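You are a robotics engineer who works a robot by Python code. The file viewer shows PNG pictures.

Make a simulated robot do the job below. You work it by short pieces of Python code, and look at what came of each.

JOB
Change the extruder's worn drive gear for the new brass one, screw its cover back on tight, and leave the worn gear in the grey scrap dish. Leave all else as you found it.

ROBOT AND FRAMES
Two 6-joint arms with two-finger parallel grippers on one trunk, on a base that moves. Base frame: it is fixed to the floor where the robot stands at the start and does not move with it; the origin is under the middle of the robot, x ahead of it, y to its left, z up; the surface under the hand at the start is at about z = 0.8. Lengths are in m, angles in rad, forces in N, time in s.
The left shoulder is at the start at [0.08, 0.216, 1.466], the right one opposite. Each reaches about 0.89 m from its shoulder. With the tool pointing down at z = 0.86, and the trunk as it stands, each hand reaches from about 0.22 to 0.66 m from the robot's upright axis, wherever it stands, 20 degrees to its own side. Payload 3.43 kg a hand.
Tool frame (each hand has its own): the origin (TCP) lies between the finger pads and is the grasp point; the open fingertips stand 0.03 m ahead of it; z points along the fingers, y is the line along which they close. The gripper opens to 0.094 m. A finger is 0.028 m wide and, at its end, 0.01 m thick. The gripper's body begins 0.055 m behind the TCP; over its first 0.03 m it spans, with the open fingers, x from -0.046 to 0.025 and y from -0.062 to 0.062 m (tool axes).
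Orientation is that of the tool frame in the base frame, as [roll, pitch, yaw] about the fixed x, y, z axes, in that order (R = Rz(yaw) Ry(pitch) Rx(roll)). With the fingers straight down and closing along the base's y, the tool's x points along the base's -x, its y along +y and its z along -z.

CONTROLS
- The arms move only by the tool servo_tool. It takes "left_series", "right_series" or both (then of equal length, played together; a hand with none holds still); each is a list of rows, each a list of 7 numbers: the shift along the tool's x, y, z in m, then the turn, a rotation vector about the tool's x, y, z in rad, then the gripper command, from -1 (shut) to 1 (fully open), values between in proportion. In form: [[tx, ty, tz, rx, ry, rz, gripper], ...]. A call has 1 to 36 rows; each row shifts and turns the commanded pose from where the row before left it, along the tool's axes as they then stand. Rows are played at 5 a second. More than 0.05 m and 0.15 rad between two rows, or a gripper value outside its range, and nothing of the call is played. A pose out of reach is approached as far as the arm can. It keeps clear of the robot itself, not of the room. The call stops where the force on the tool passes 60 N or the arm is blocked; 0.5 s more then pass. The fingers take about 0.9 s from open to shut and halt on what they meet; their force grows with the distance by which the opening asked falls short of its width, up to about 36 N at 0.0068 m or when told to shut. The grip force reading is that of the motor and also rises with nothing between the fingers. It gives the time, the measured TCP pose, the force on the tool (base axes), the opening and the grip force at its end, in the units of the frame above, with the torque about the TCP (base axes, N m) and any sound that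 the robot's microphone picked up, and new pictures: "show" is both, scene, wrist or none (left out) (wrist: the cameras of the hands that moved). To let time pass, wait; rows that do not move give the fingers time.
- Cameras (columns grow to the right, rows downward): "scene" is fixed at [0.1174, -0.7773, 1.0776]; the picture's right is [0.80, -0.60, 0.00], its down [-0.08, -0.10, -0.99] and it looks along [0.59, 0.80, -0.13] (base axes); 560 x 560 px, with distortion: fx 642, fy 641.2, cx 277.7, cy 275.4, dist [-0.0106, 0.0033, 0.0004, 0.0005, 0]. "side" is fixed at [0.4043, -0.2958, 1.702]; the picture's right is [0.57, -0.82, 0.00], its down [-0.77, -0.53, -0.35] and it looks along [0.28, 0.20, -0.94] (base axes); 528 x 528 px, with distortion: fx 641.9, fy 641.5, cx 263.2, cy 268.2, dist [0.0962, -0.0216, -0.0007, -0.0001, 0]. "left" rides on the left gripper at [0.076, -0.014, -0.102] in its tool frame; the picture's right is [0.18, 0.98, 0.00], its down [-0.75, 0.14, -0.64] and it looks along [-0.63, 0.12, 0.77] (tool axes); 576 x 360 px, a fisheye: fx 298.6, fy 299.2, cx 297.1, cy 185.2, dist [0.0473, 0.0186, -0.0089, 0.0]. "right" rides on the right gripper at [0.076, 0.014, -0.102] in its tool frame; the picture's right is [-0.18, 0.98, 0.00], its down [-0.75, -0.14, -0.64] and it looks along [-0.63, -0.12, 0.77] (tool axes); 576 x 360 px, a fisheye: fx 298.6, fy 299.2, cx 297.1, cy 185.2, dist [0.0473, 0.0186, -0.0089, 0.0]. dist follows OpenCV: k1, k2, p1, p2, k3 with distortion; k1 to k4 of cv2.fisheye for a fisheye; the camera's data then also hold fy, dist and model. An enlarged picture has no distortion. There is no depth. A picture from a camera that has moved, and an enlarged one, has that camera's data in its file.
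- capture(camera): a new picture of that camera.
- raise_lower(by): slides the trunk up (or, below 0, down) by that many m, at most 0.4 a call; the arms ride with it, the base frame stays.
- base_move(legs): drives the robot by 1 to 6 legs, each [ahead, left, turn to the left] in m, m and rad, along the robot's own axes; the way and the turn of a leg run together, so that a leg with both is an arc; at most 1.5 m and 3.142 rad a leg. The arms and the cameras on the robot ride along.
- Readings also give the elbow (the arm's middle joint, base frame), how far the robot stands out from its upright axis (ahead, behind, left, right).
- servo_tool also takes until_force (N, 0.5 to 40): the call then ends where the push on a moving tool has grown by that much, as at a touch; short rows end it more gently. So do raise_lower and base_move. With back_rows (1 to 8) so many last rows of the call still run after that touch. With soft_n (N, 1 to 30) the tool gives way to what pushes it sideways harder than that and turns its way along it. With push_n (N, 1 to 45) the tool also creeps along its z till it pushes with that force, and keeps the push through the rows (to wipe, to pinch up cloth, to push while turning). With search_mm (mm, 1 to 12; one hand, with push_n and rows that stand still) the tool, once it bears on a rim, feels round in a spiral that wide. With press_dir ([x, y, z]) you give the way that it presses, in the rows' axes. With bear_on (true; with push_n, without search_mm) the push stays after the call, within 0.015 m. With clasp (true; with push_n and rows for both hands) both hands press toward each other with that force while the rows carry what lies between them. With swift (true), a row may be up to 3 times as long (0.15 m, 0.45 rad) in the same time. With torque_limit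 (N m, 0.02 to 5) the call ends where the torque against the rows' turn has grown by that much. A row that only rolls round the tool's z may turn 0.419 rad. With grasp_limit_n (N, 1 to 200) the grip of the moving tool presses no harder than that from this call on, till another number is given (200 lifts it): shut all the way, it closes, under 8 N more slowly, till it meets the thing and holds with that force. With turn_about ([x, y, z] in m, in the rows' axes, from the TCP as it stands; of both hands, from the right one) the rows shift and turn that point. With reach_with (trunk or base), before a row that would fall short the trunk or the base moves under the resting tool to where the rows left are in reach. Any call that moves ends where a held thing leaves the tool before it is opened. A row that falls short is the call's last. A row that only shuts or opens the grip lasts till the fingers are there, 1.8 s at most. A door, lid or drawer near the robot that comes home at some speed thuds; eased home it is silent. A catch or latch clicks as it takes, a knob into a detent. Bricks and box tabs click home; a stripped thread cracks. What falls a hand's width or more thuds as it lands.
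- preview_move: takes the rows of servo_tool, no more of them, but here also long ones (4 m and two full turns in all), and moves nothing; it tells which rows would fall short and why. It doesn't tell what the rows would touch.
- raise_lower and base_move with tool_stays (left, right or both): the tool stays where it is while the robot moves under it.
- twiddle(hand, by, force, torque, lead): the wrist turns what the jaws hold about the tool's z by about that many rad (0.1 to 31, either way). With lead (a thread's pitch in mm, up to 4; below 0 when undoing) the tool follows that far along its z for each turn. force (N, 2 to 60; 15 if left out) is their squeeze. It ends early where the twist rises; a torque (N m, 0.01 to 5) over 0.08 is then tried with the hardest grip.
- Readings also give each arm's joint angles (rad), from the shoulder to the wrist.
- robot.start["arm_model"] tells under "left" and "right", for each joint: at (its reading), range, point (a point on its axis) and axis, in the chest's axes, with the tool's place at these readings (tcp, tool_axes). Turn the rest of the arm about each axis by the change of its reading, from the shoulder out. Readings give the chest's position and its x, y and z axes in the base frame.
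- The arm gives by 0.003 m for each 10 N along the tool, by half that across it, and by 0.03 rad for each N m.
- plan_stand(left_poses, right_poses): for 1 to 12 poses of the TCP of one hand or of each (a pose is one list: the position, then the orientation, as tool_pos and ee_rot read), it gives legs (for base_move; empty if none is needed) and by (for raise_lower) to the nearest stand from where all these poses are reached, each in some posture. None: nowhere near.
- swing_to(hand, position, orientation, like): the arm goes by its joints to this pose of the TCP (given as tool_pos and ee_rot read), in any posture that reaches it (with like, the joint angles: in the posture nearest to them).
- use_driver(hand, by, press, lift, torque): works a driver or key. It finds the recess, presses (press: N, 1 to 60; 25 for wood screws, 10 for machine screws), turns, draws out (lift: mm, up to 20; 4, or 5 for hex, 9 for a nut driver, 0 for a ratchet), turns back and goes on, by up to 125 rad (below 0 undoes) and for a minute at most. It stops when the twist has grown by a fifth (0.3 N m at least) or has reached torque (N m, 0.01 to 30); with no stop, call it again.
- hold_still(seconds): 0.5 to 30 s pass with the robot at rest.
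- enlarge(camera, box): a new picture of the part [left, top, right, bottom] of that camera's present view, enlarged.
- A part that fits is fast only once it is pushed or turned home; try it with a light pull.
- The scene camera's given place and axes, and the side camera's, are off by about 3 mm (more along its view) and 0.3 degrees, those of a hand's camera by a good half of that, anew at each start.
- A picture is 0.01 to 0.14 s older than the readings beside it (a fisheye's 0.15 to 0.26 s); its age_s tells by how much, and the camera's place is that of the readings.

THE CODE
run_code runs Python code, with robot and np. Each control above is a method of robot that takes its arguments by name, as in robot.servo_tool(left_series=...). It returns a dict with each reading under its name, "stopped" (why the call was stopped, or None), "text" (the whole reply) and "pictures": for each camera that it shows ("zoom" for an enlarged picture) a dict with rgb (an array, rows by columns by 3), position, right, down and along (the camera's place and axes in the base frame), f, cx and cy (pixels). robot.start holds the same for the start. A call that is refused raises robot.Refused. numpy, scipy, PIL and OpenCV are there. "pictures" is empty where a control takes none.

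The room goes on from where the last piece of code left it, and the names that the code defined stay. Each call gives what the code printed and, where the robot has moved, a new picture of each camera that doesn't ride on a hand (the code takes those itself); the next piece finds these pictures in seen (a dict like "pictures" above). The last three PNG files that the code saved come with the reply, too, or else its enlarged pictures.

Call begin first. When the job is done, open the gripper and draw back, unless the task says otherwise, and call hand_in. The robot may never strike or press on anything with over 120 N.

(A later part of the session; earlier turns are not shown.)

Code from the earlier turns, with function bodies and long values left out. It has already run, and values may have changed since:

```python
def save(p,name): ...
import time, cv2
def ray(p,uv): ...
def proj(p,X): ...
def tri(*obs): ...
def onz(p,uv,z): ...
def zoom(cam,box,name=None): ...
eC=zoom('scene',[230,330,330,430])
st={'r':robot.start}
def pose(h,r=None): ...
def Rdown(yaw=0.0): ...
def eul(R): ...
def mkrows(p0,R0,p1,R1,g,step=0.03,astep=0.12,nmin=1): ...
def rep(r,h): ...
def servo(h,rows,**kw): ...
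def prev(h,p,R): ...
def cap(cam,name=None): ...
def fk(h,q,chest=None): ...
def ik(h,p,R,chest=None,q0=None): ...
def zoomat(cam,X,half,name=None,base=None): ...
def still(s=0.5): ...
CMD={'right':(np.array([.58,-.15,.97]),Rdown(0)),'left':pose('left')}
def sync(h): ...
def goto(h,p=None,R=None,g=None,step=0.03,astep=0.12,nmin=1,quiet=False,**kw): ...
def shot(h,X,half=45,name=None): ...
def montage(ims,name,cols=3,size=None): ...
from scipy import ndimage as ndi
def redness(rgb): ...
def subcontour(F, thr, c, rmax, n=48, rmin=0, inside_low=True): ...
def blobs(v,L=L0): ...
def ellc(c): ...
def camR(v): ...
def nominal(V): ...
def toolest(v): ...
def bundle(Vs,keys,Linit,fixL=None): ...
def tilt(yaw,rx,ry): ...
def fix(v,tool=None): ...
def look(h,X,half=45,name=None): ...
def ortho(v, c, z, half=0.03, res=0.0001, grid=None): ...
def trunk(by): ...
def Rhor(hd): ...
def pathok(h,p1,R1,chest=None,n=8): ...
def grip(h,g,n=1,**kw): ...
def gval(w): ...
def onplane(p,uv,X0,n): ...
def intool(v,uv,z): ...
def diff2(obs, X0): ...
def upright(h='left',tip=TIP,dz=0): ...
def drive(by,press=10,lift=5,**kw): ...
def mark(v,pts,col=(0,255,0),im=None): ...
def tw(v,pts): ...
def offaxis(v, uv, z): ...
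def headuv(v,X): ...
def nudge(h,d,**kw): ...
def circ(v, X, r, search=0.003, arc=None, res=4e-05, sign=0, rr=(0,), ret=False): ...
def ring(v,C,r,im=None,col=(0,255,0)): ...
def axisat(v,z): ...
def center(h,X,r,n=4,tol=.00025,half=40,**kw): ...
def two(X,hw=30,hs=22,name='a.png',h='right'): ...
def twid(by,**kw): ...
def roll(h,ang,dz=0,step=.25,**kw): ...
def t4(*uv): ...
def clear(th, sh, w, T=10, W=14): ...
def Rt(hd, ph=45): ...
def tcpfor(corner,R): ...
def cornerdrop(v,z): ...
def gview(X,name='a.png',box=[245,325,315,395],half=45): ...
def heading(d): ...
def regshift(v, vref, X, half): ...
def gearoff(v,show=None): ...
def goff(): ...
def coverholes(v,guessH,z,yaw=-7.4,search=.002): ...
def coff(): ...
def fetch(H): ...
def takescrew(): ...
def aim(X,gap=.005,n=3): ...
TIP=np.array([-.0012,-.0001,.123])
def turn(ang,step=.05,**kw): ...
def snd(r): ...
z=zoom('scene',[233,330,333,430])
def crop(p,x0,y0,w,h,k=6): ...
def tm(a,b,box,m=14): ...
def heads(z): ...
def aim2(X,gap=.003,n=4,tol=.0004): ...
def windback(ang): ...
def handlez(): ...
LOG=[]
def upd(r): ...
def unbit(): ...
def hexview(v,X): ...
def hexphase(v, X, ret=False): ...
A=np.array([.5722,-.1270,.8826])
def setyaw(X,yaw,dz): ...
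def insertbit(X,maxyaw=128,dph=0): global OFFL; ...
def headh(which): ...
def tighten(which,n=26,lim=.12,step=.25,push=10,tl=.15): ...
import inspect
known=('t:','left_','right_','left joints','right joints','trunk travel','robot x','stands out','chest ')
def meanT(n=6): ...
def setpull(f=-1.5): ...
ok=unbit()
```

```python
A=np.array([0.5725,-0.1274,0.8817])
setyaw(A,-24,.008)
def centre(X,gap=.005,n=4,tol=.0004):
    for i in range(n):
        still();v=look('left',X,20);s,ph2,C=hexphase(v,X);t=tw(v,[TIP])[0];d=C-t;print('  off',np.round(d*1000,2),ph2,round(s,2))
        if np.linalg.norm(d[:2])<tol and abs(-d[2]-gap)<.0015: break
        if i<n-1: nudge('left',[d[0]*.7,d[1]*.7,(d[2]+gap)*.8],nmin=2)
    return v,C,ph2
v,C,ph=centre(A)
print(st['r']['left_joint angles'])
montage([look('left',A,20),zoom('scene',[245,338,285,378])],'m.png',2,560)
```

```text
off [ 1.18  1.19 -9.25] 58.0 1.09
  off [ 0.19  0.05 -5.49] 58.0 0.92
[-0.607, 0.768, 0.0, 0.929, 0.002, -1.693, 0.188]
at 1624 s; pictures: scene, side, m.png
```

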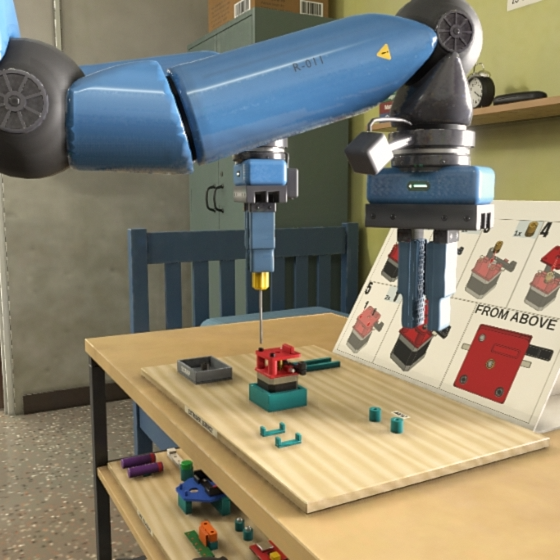

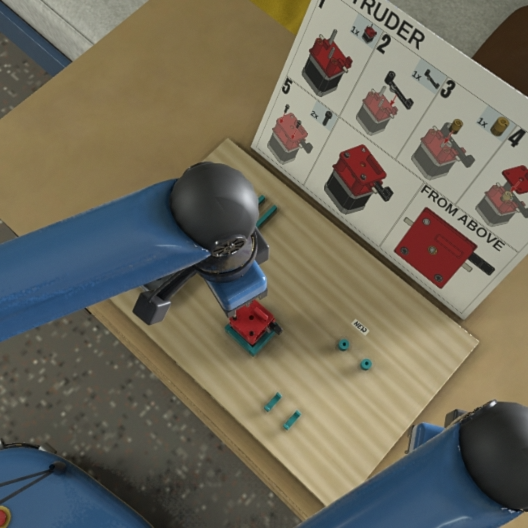

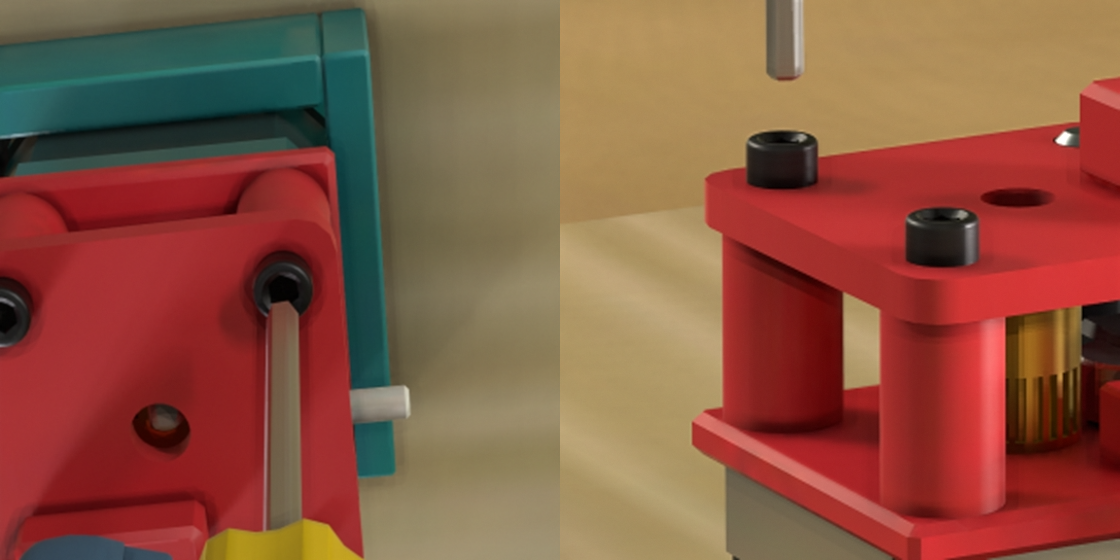

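```python
r=drive(3,press=10,lift=5)
print(r['text'])
print({k:v for k,v in r.items() if k not in('text','pictures') and not k.startswith(('left','right','chest'))})
print(headh('A'),headh('B'))
montage([look('left',A,20),zoom('scene',[245,338,285,378])],'m.png',2,560)
```

```text
[extra] turned: 2.967
left pos [ 0.5726 -0.1261  1.0011] rot [-3.136 -0.009  2.774] F [0.8, -1.1, -0.8] T [-0.1, -0.1, -0.05] open 0.0186 gf 35.9 stop None
turned: 2.967 | dt 30.2 wall 51
t: 1654.5
left_tool_pos: [0.5726, -0.1261, 1.0011]
left_ee_rot: [-3.136, -0.009, 2.774]
left_wrist_force: [0.8, -1.1, -0.8]
left_torque: [-0.1, -0.1, -0.05]
left_opening: 0.0186
left_gripper_force: 35.9
left_joint angles: [-0.604, 0.777, 0.0, 0.885, 0.007, -1.669, 0.237]
left_elbow: [0.3095, 0.0559, 1.2142]
right_tool_pos: [0.5393, -0.4199, 0.9933]
right_ee_rot: [-3.141, 0.001, -2.789]
right_wrist_force: [-0.2, -0.2, 0.9]
right_torque: [0.02, -0.01, 0.02]
right_opening: 0.0117
right_gripper_force: 0.1
right_joint angles: [0.419, 0.442, 0.0, 1.44, 0.0, -1.881, -0.771]
right_elbow: [0.2507, -0.2913, 1.1376]
trunk travel left (down, up): [-0.78, 0.06]
robot x, y, heading: [0.0016, -0.0, -0.001]
stands out: [0.628, 0.332, 0.313, 0.474]
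chest position: [0.0008, -0.0002, 1.4472]
chest axes: [[1.0, 0.0, -0.0004], [0.0, 1.0, 0.0002], [0.0004, -0.0002, 1.0]]
turned: 2.967
{'stopped': None, 't': 1654.5, 'trunk travel left (down, up)': [-0.78, 0.06], 'robot x, y, heading': [0.0016, -0.0, -0.001], 'stands out': [0.628, 0.332, 0.313, 0.474], 'turned': 2.967}
-0.06 -0.11
at 1655 s; pictures: scene, side, m.png
```

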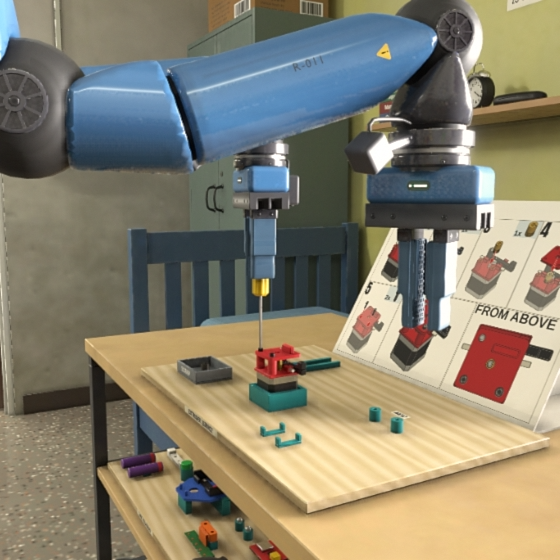

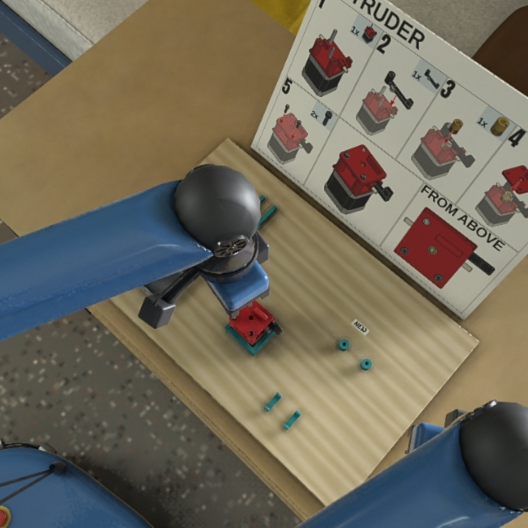

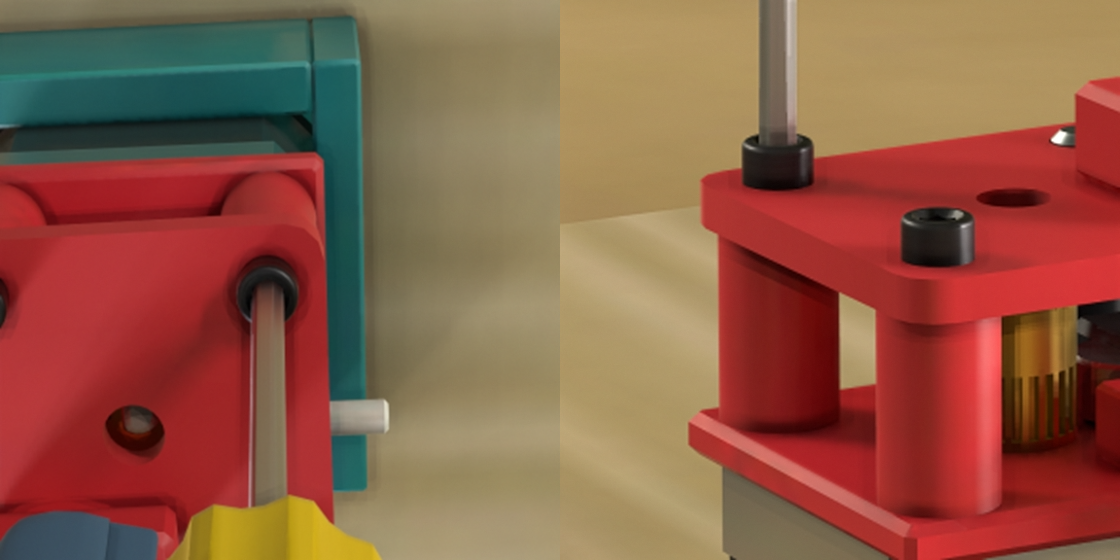

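```python
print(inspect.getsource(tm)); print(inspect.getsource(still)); print(eC.shape)
def sub(ref,z,b):
    x0,y0,x1,y1=b
    g=lambda im: ndi.gaussian_filter(np.log(im.astype(np.float32).mean(2)+10),.8)
    a=g(ref);c=g(z);d=np.array(tm(ref,z,b)[:2],float)
    yy,xx=np.mgrid[y0:y1,x0:x1].astype(float);T=a[y0:y1,x0:x1].ravel()
    gy,gx=np.gradient(c)
    for it in range(12):
        co=[yy+d[1],xx+d[0]];I=ndi.map_coordinates(c,co,order=3).ravel()
        J=np.c_[ndi.map_coordinates(gx,co,order=1).ravel(),ndi.map_coordinates(gy,co,order=1).ravel(),-T,-np.ones_like(T)]
        s=np.linalg.lstsq(J,-I,rcond=None)[0];d+=np.clip(s[:2],-.5,.5)
    return d
def hh(n=2):
    out=[]
    for i in range(n):
        z=zoom('scene',[233,330,333,430])
        o=[]
        for w in 'AB':
            ref=sub(eC,z,(185,255,245,280) if w=='B' else (118,205,150,232))
            bb={'A':(164,94,176,108),'B':(227,124,240,138)}[w]
            cov=sub(eC,z,(185,150,245,175) if w=='B' else (120,112,142,145))
            o+=[(ref[1]-sub(eC,z,bb)[1])*.222,(ref[1]-cov[1])*.222]
        out.append(o)
    return np.round(np.mean(out,0),3)
for i in range(3): print(hh(1))
z=zoom('scene',[233,330,333,430])
montage([eC[70:300,100:330],z[70:300,100:330]],'m.png',2,690)
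```

```text
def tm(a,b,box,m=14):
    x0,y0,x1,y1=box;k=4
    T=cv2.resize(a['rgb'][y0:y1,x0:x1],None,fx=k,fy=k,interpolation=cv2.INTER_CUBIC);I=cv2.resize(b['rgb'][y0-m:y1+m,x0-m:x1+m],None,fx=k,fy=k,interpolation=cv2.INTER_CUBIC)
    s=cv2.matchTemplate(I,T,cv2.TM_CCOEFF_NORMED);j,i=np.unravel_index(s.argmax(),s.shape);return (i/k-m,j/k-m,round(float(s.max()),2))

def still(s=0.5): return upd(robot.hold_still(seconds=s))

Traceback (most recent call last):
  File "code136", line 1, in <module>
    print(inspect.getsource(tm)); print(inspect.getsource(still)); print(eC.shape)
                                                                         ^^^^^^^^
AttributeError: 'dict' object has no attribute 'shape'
at 1655 s; pictures: none, as the robot has not moved
```

```python
def sub(ref,z,b):
    x0,y0,x1,y1=b
    g=lambda im: ndi.gaussian_filter(np.log(im['rgb'].astype(np.float32).mean(2)+10),.8)
    a=g(ref);c=g(z);d=np.array(tm(ref,z,b)[:2],float)
    yy,xx=np.mgrid[y0:y1,x0:x1].astype(float);T=a[y0:y1,x0:x1].ravel()
    gy,gx=np.gradient(c)
    for it in range(10):
        co=[yy+d[1],xx+d[0]];I=ndi.map_coordinates(c,co,order=1).ravel()
        J=np.c_[ndi.map_coordinates(gx,co,order=1).ravel(),ndi.map_coordinates(gy,co,order=1).ravel(),-T,-np.ones_like(T)]
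        s=np.linalg.lstsq(J,-I,rcond=None)[0];d+=np.clip(s[:2],-.5,.5)
    return d
def hh(n=2):
    out=[]
    for i in range(n):
        z=zoom('scene',[233,330,333,430])
        o=[]
        for w in 'AB':
            ref=sub(eC,z,(185,255,245,280) if w=='B' else (118,205,150,232))
            bb={'A':(164,94,176,108),'B':(227,124,240,138)}[w]
            cov=sub(eC,z,(185,150,245,175) if w=='B' else (120,112,142,145))
            o+=[(ref[1]-sub(eC,z,bb)[1])*.222,(ref[1]-cov[1])*.222]
        out.append(o)
    return np.round(np.mean(out,0),3)
for i in range(3): print(hh(1))
z=zoom('scene',[233,330,333,430])
from PIL import Image
Image.fromarray(np.hstack([cv2.resize(im['rgb'][70:300,100:330],None,fx=3,fy=3,interpolation=cv2.INTER_CUBIC) for im in (eC,z)])).save('m.png')
```

```text
[-0.024 -0.148 -0.089 -0.131]
[-0.024 -0.15  -0.089 -0.13 ]
[-0.019 -0.147 -0.088 -0.13 ]
at 1655 s; pictures: m.png
```

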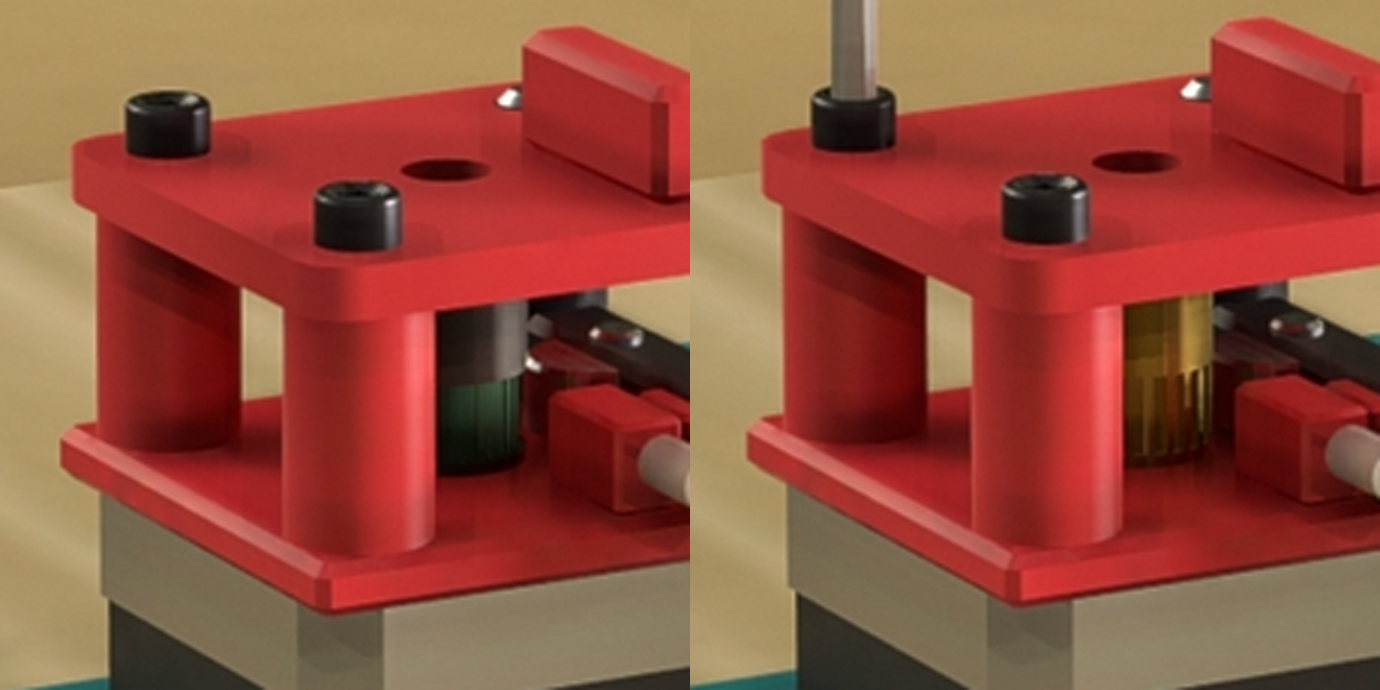

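```python
upright()
r=servo('left',[[0,0,0,0,0,0,-1]]*6,push_n=10);sync('left')
print(meanT(4),hh(1),r['left_tool_pos'])
rec=[]
for i in range(14):
    r=turn(.1,step=.05,torque_limit=.3,push_n=10)
    F,T=meanT(6);h=hh(1)
    print(i,r['left_joint angles'][6],'z',r['left_tool_pos'][2],'F',np.round(F,1),'T',np.round(T,3),'A',round(h[0]-h[1],3),r['stopped'])
    if r['stopped'] or T[2]>.2: break
zoom('scene',[245,338,285,378],'m.png');
```

```text
(array([-0.5175,  0.4625,  8.9675]), array([0.0675, 0.0775, 0.0125])) [-0.048 -0.162 -0.094 -0.111] [0.571, -0.1269, 1.0014]
0 0.143 z 1.0014 F [-0.7  0.7 10.9] T [0.08  0.068 0.012] A 0.171 None
1 0.042 z 1.0014 F [-0.8  1.  10.4] T [0.07 0.08 0.01] A 0.08 None
2 -0.051 z 1.0014 F [-0.4  0.4  9. ] T [ 0.06   0.032 -0.012] A 0.148 None
3 -0.159 z 1.0024 F [-0.9  0.4 10.5] T [0.065 0.098 0.   ] A 0.125 None
4 -0.26 z 1.0024 F [-0.7  0.8 10.6] T [ 0.088  0.102 -0.003] A 0.133 None
5 -0.36 z 1.0027 F [-0.8  0.7 10.6] T [0.093 0.092 0.025] A 0.125 None
6 -0.457 z 1.001 F [-0.4  0.4 10.7] T [ 0.025  0.033 -0.003] A 0.133 None
7 -0.552 z 1.0012 F [-0.8  0.7  8.9] T [0.085 0.055 0.003] A 0.092 None
8 -0.661 z 1.0023 F [-0.5  0.6 10.5] T [0.055 0.05  0.012] A 0.161 None
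9 -0.759 z 1.0023 F [-0.1  0.5 10.4] T [0.042 0.02  0.012] A 0.176 None
10 -0.857 z 1.0023 F [0.1 0.2 8.9] T [ 0.013 -0.018  0.01 ] A 0.168 None
11 -0.956 z 1.0034 F [-0.7  0.7 10.3] T [ 0.042  0.075 -0.005] A 0.171 None
12 -1.056 z 1.0034 F [-0.3  0.6  8.8] T [0.045 0.04  0.002] A 0.171 None
13 -1.152 z 1.0034 F [-0.3  0.4  8.6] T [0.075 0.055 0.005] A 0.155 None
at 1717 s; pictures: scene, side, m.png
```

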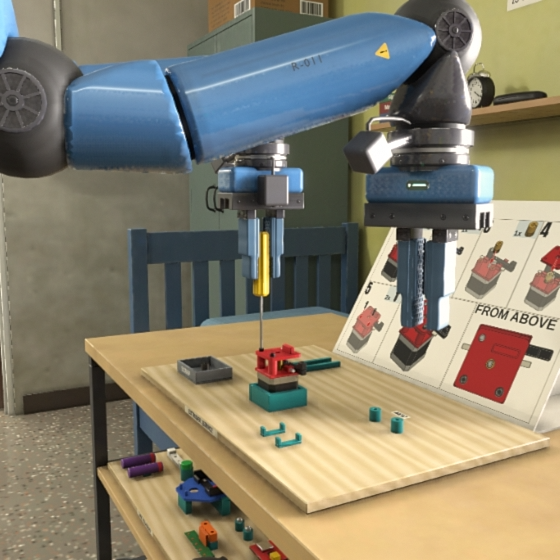

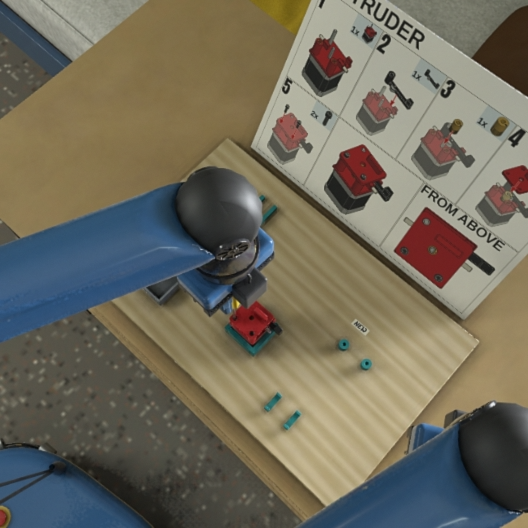

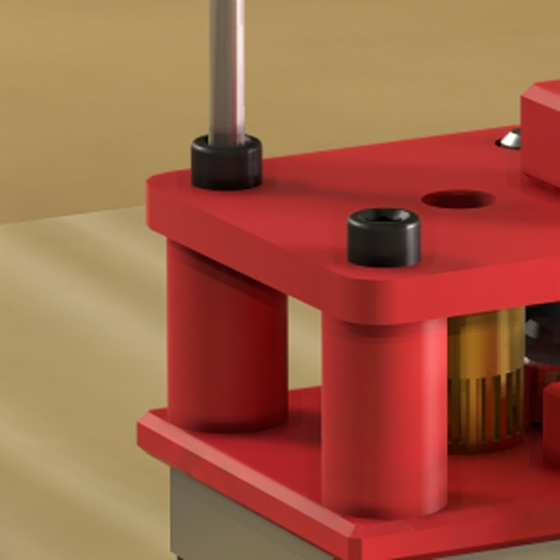

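```python
def yawnow():
    cur=heading(-pose('left')[1][:2,0]);q7=st['r']['left_joint angles'][6]
    return cur+360*round((np.degrees(q7-.63)-cur)/360)
def pulltest():
    # raise the command until the pull is 2.2 N or the bit slides
    z0=pose('left')[0][2]
    for k in range(14):
        r=nudge('left',[0,0,.0007],nmin=2);r=still(.5);fz=r['left_mean force'][2]
        if fz<-2.2: return False,fz,pose('left')[0][2]-z0
        if pose('left')[0][2]>1.0075: return True,fz,pose('left')[0][2]-z0
    return None,fz,pose('left')[0][2]-z0
print(yawnow(),(yawnow()-6)%60)
print(pulltest())
print(st['r']['left_tool_pos'],st['r']['left_torque'])
zoom('scene',[245,338,285,378],'m.png');
```

```text
-100.87452849243331 13.125471507566687
left pos [ 0.5739 -0.1264  1.0034] rot [ 3.141 -0.006  1.38 ] F [-0.5, -0.1, 4.6] T [-0.04, 0.0, 0.01] open 0.0186 gf 36.0 stop None
    err mm [ 0.1  0.  -4.2] ang 0.0018
left pos [ 0.5739 -0.1263  1.0035] rot [ 3.141 -0.006  1.38 ] F [0.8, -0.4, 2.9] T [-0.12, -0.06, 0.02] open 0.0186 gf 35.8 stop None
    err mm [ 0.1  0.1 -4.8] ang 0.0018
left pos [ 0.5738 -0.1263  1.0035] rot [ 3.141 -0.006  1.38 ] F [0.8, -0.5, 3.3] T [-0.13, -0.04, 0.01] open 0.0186 gf 36.0 stop None
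    err mm [ 0.   0.1 -5.5] ang 0.0018
left pos [ 0.5736 -0.1262  1.0035] rot [ 3.141 -0.006  1.38 ] F [0.9, -0.7, 1.5] T [-0.09, -0.15, 0.03] open 0.0186 gf 35.6 stop None
    err mm [-0.2  0.2 -6.2] ang 0.0018
left pos [ 0.5734 -0.126   1.0035] rot [ 3.141 -0.006  1.38 ] F [0.7, -1.1, -0.4] T [-0.09, -0.12, -0.03] open 0.0186 gf 36.1 stop None
    err mm [-0.4  0.4 -6.9] ang 0.0018
left pos [ 0.5735 -0.126   1.0035] rot [ 3.141 -0.006  1.38 ] F [1.1, -0.1, -1.0] T [-0.07, -0.08, -0.02] open 0.0186 gf 35.6 stop None
    err mm [-0.3  0.4 -7.6] ang 0.0018
left pos [ 0.5734 -0.1259  1.0035] rot [-3.14  -0.005  1.379] F [0.1, -0.3, -2.4] T [-0.13, -0.09, 0.03] open 0.0186 gf 35.9 stop None
    err mm [-0.4  0.5 -8.3] ang 0.003
(False, -3.72, np.float64(0.00019999999999997797))
[0.5734, -0.1259, 1.0036] [-0.12, -0.09, 0.0]
at 1730 s; pictures: scene, side, m.png
```

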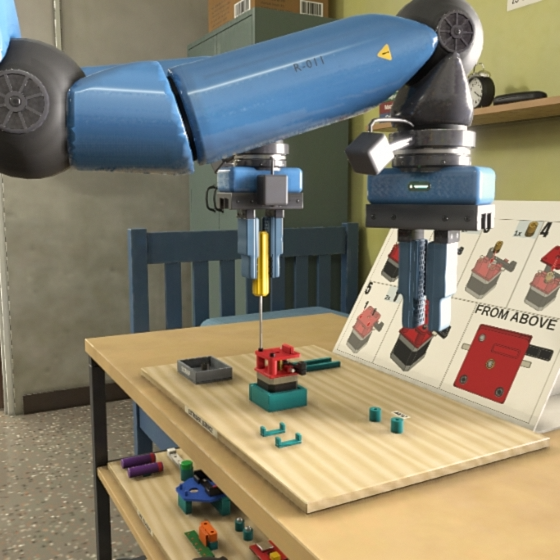

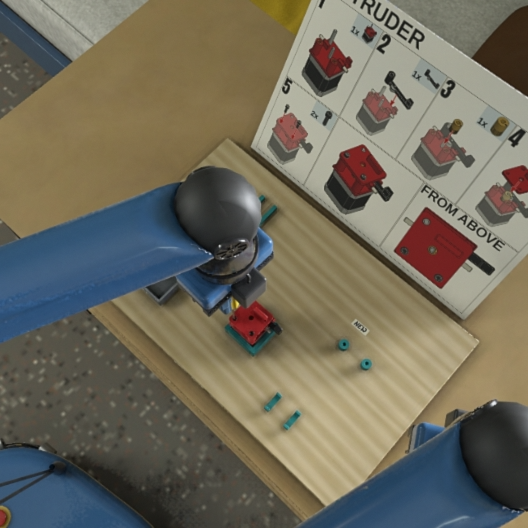

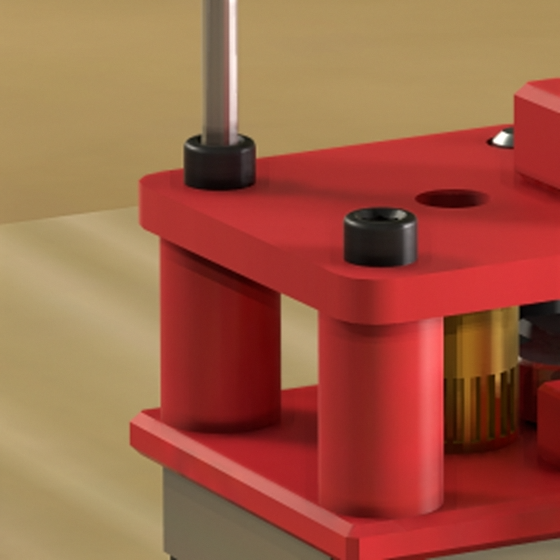

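```python
nudge('left',[0,0,-.0006],nmin=2)
for i in range(14):
    r=servo('left',[[0,0,0,0,0,.025,-1]]*2+[[0,0,0,0,0,0,-1]]*3,turn_about=[float(x) for x in TIP])
    r=still(.5)
    print(i,round((yawnow()-6)%60,1),r['left_tool_pos'][2],r['left_mean force'],r['left_torque'])
    if r['left_tool_pos'][2]>1.0065: break
sync('left')
zoom('scene',[245,338,285,378],'m.png');
```

```text
left pos [ 0.5735 -0.126   1.0037] rot [-3.14  -0.005  1.379] F [-0.4, 0.5, -2.5] T [-0.08, -0.06, 0.01] open 0.0186 gf 35.5 stop None
    err mm [-0.3  0.4 -7.5] ang 0.003
0 10.0 1.0037 [0.18, -0.71, -1.38] [-0.05, -0.04, -0.05]
1 7.2 1.0038 [0.52, -0.95, -1.38] [-0.08, -0.1, -0.01]
2 4.2 1.0039 [0.48, -0.56, -1.21] [-0.08, -0.07, -0.01]
3 1.3 1.0016 [0.59, -0.65, -0.82] [-0.07, -0.09, 0.02]
4 58.6 1.002 [1.13, -0.56, 0.21] [-0.12, -0.1, -0.02]
5 55.7 1.0024 [-0.06, -0.71, -0.15] [-0.04, 0.01, -0.02]
6 53.0 1.003 [0.46, -0.19, -0.69] [-0.07, -0.11, 0.02]
7 50.2 1.0016 [1.11, -1.03, 0.01] [-0.11, -0.12, -0.02]
8 47.2 1.0017 [1.64, -1.27, 1.77] [-0.15, -0.2, -0.03]
9 44.4 1.0017 [1.66, -1.37, 1.43] [-0.17, -0.19, -0.03]
10 41.3 1.0018 [1.66, -1.07, -1.16] [-0.11, -0.15, -0.01]
11 38.7 1.0017 [0.83, -0.68, 0.48] [-0.07, -0.07, 0.02]
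12 35.6 1.0026 [1.6, -1.83, -0.98] [-0.17, -0.2, 0.0]
13 32.9 1.0033 [1.65, -0.94, -0.8] [-0.14, -0.17, 0.01]
at 1754 s; pictures: scene, side, m.png
```

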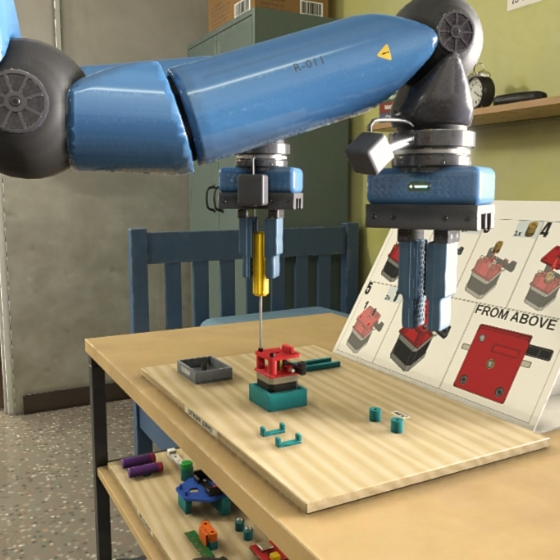

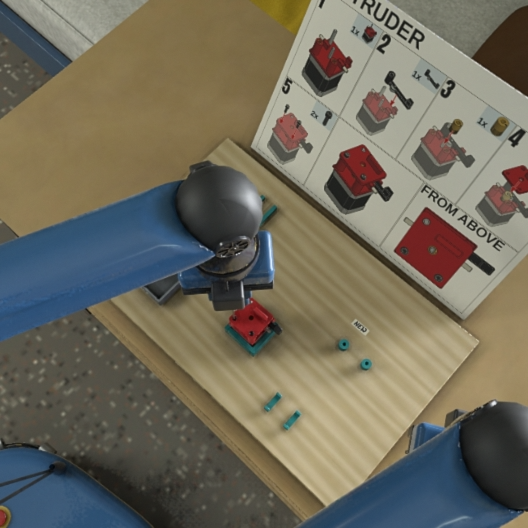

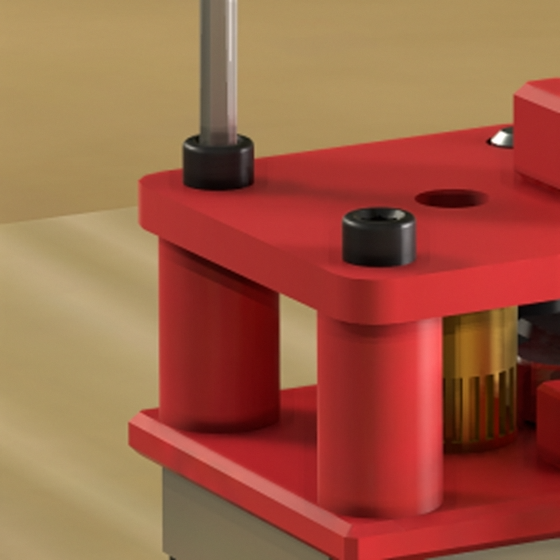

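```python
ok=unbit();print(ok,(yawnow()-6)%60)
if ok:
    r=nudge('left',[0,0,.002],step=.001,until_force=2.5); r=still(); print(r['left_wrist_force'], r['left_tool_pos'])
    v=look('left',A,20); print(hexphase(v,A))
    print(hh(2))
montage([look('left',A,10),zoom('scene',[245,338,285,378])],'m.png',2,560)
```

```text
side [ 1.22 -1.06] [1.0, -0.9, -1.6]
  side [ 0.73 -0.24] [0.7, -0.3, 0.6]
  side [ 0.24 -0.33] [0.5, -0.7, 1.2]
  out 0 1.0033 [0.4, -0.6, -2.3] [-0.11, -0.13, -0.02]
  out 1 1.0035 [0.7, -1.2, -3.4] [-0.14, -0.05, -0.01]
False 32.78924273035673
at 1762 s; pictures: scene, side, m.png
```

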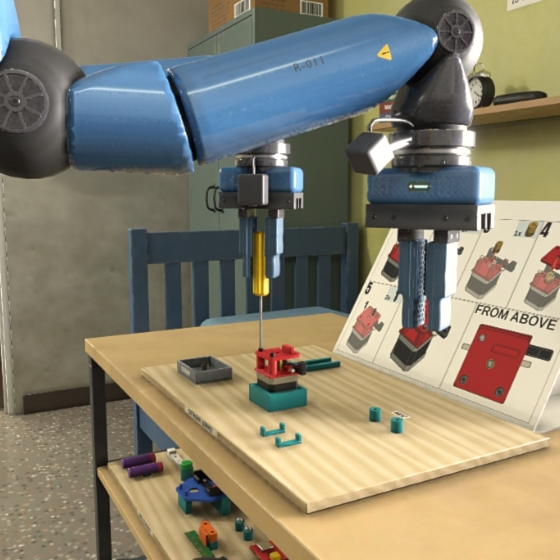

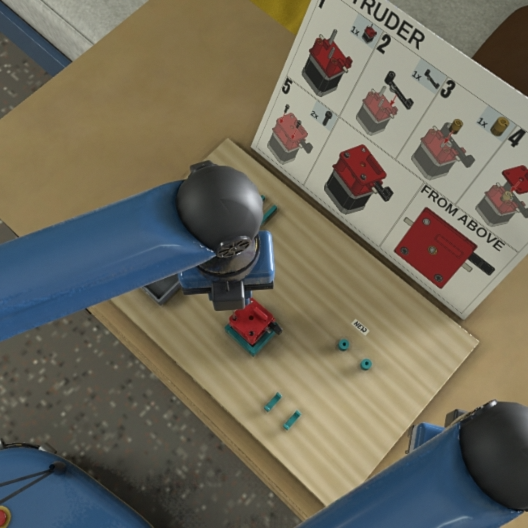

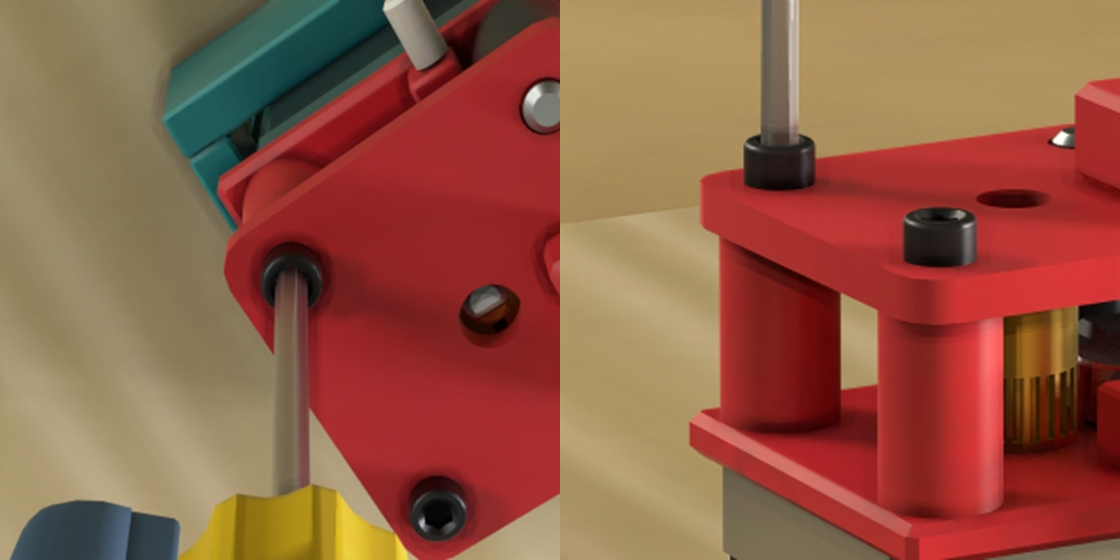

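```python
r=servo('left',[[0,0,0,0,0,0,-1]]*8,push_n=22);sync('left')
print(meanT(3))
for i in range(6):
    r=turn(.102,step=.05,torque_limit=.3,push_n=22)
    F,T=meanT(5);h=hh(1)
    print(i,round((yawnow()-6)%60,1),'z',r['left_tool_pos'][2],'F',np.round(F,1),'T',np.round(T,3),'A',round(h[0]-h[1],3),r['stopped'])
    if r['stopped'] or T[2]>.2: break
zoom('scene',[245,338,285,378],'m.png');
```

```text
(array([-1.47  ,  1.4567, 20.5767]), array([ 0.17  ,  0.1767, -0.0167]))
0 27.2 z 1.0019 F [-1.6  2.  22.3] T [0.198 0.216 0.026] A 0.231 None
1 21.3 z 1.0019 F [-1.   1.2 21.9] T [0.17  0.166 0.006] A 0.229 None
2 15.3 z 1.0019 F [-0.9  1.2 22.1] T [0.176 0.184 0.01 ] A 0.232 None
3 9.6 z 1.0019 F [-1.1  1.2 21.5] T [0.134 0.174 0.   ] A 0.261 None
4 3.6 z 1.0019 F [-0.9  1.2 22. ] T [ 0.178  0.148 -0.014] A 0.229 None
5 57.8 z 1.0018 F [-1.1  1.2 22.1] T [0.18  0.2   0.034] A 0.232 None
at 1788 s; pictures: scene, side, m.png
```

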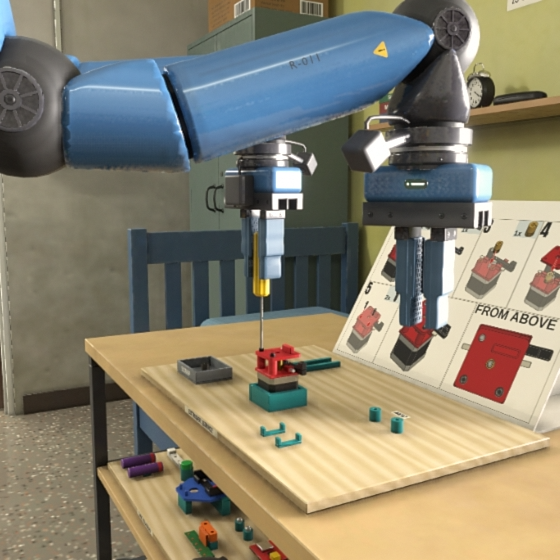

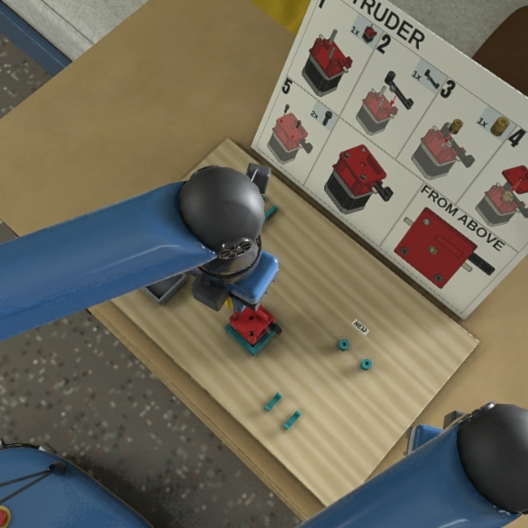

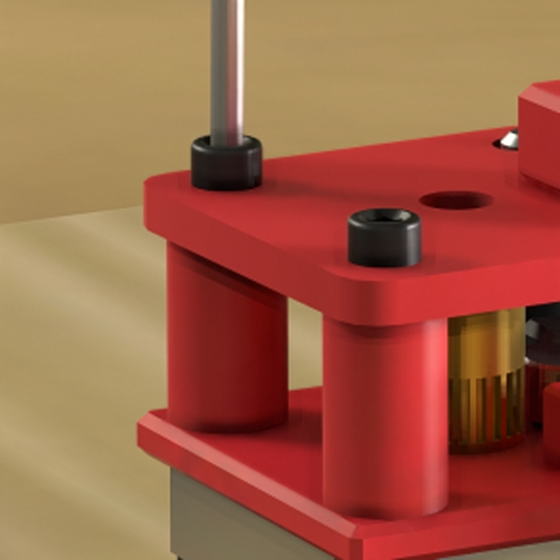

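```python
r=servo('left',[[0,0,0,0,0,0,-1]]*8,push_n=3);sync('left')
print(r['left_mean force'])
ok=unbit();print(ok,(yawnow()-6)%60)
if ok:
    r=nudge('left',[0,0,.002],step=.001,until_force=2.5); r=still(); print(r['left_wrist_force'], r['left_tool_pos'])
    v=look('left',A,20); print(hexphase(v,A))
    print(hh(2))
montage([look('left',A,10),zoom('scene',[245,338,285,378])],'m.png',2,560)
```

```text
[0.49, -0.31, 5.03]
  side [ 0.81 -0.73] [1.5, -1.4, 2.5]
  side [ 0.73 -0.98] [0.7, -1.2, 3.3]
  side [ 0.08 -0.41] [-0.8, -1.2, 3.9]
  out 0 1.0026 [-0.5, 0.2, 1.0] [-0.01, -0.01, 0.0]
  out 1 1.0028 [0.2, 0.3, -1.6] [0.01, 0.07, -0.02]
  out 2 1.003 [0.3, -0.4, -2.9] [-0.04, -0.01, 0.0]
False 57.89611300688961
at 1800 s; pictures: scene, side, m.png
```

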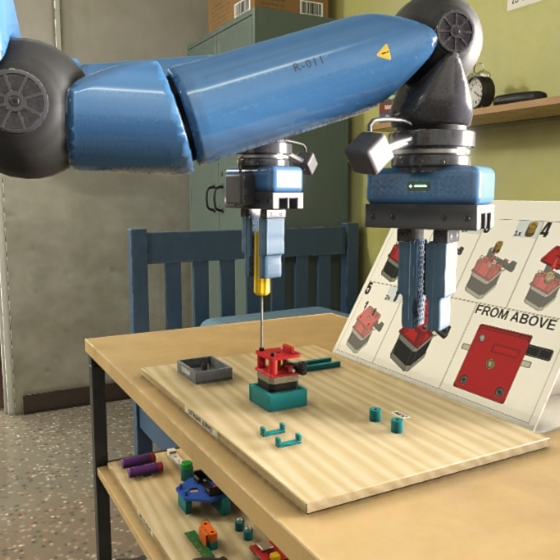

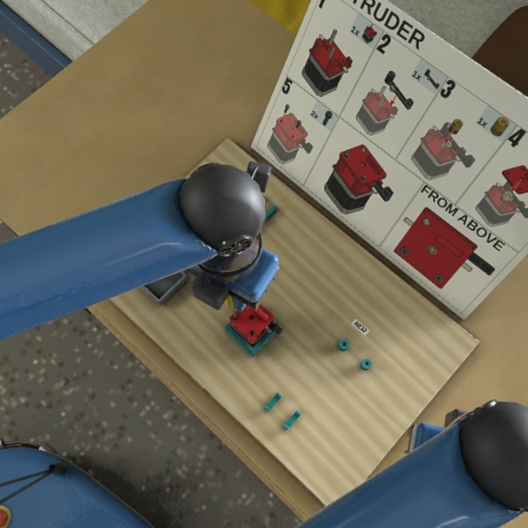

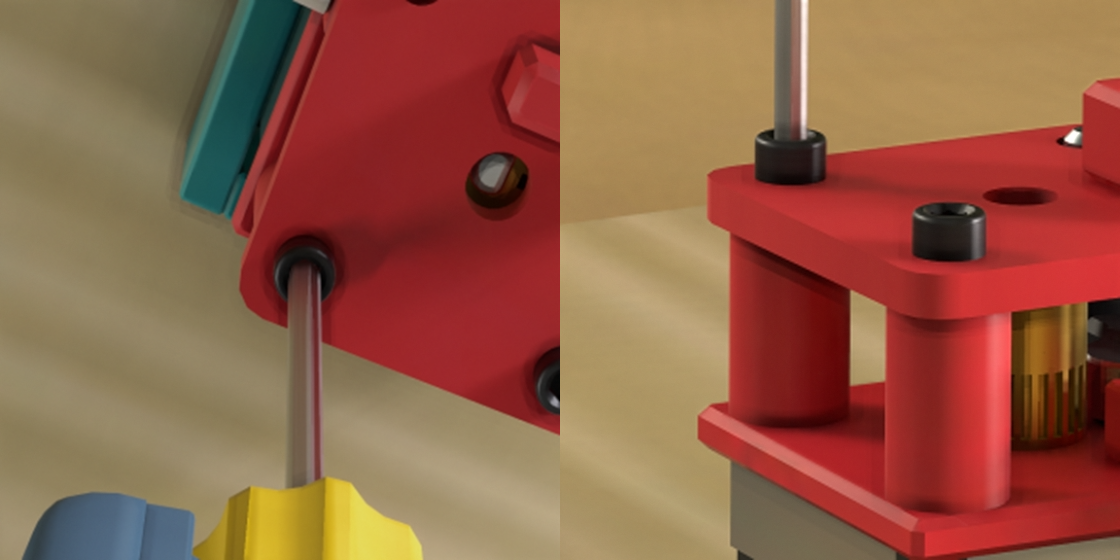

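```python
def release(X,maxback=.6,s=.1):
    back=0
    while back<maxback:
        r=servo('left',[[0,0,0,0,0,0,-1]]*3,push_n=2);sync('left')
        turn(-s,step=.05);back+=s
        import io,contextlib
        with contextlib.redirect_stdout(io.StringIO()) as f: ok=unbit()
        print(' back',round(back,2),'bit',round((yawnow()-6)%60,1),ok,[l for l in f.getvalue().split('\n') if 'extra' in l])
        if ok:
            r=nudge('left',[0,0,.002],step=.001,until_force=2.5); r=still()
            if r['left_mean force'][2]<-2: nudge('left',[0,0,-.003]);continue
            v=look('left',X,20);print(' socket',hexphase(v,X),'heights',hh(2),r['left_tool_pos']);return True
    return False
release(A)
montage([look('left',A,10),zoom('scene',[245,338,285,378])],'m.png',2,560)
```

```text
back 0.1 bit 3.3 False []
 back 0.2 bit 9.2 False []
 back 0.3 bit 14.7 False []
 back 0.4 bit 20.4 False []
 back 0.5 bit 26.1 False []
 back 0.6 bit 31.9 False []
at 1868 s; pictures: scene, side, m.png
```

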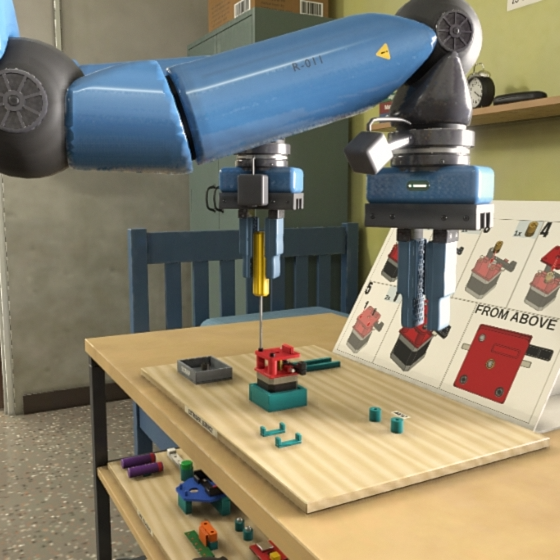

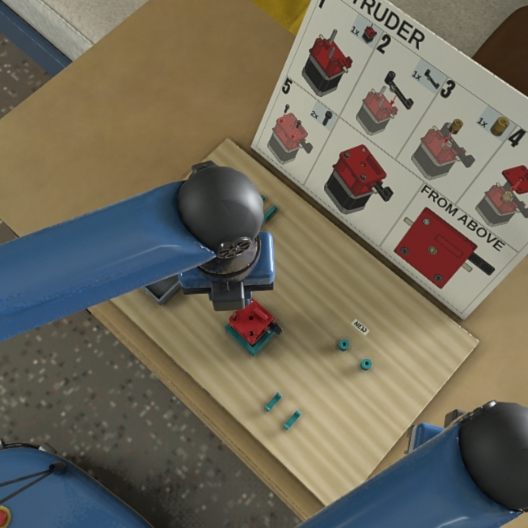

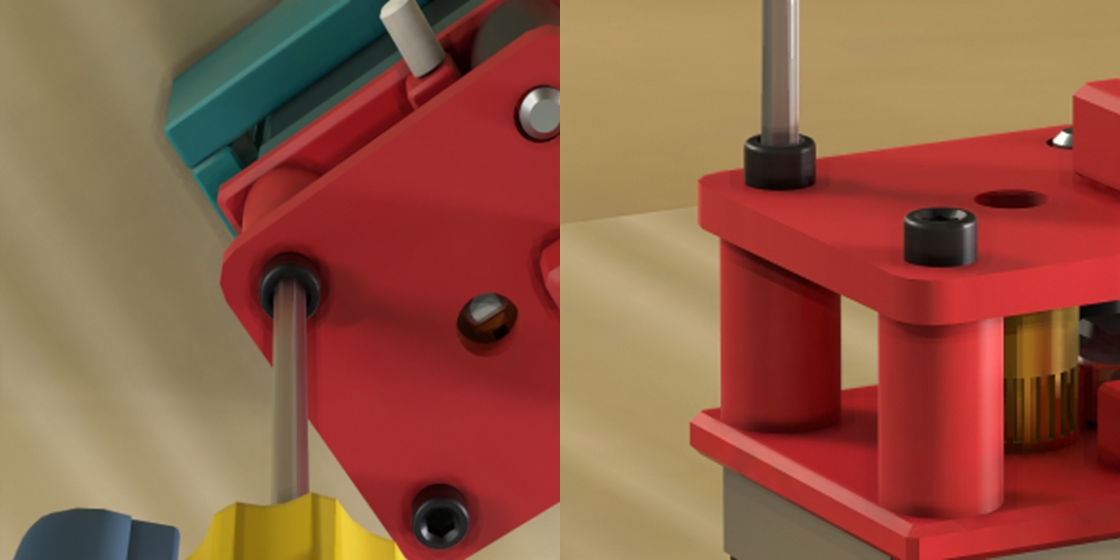

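```python
release(A,.45)
montage([look('left',A,10),zoom('scene',[245,338,285,378])],'m.png',2,560)
```

```text
back 0.1 bit 37.7 False []
 back 0.2 bit 43.3 False []
 back 0.3 bit 48.9 True []
 socket (0.9798024892807007, np.float64(0.0), array([ 0.5731, -0.1278,  0.8817])) heights [-0.084 -0.235 -0.141 -0.128] [0.5744, -0.126, 1.0137]
at 1908 s; pictures: scene, side, m.png
```

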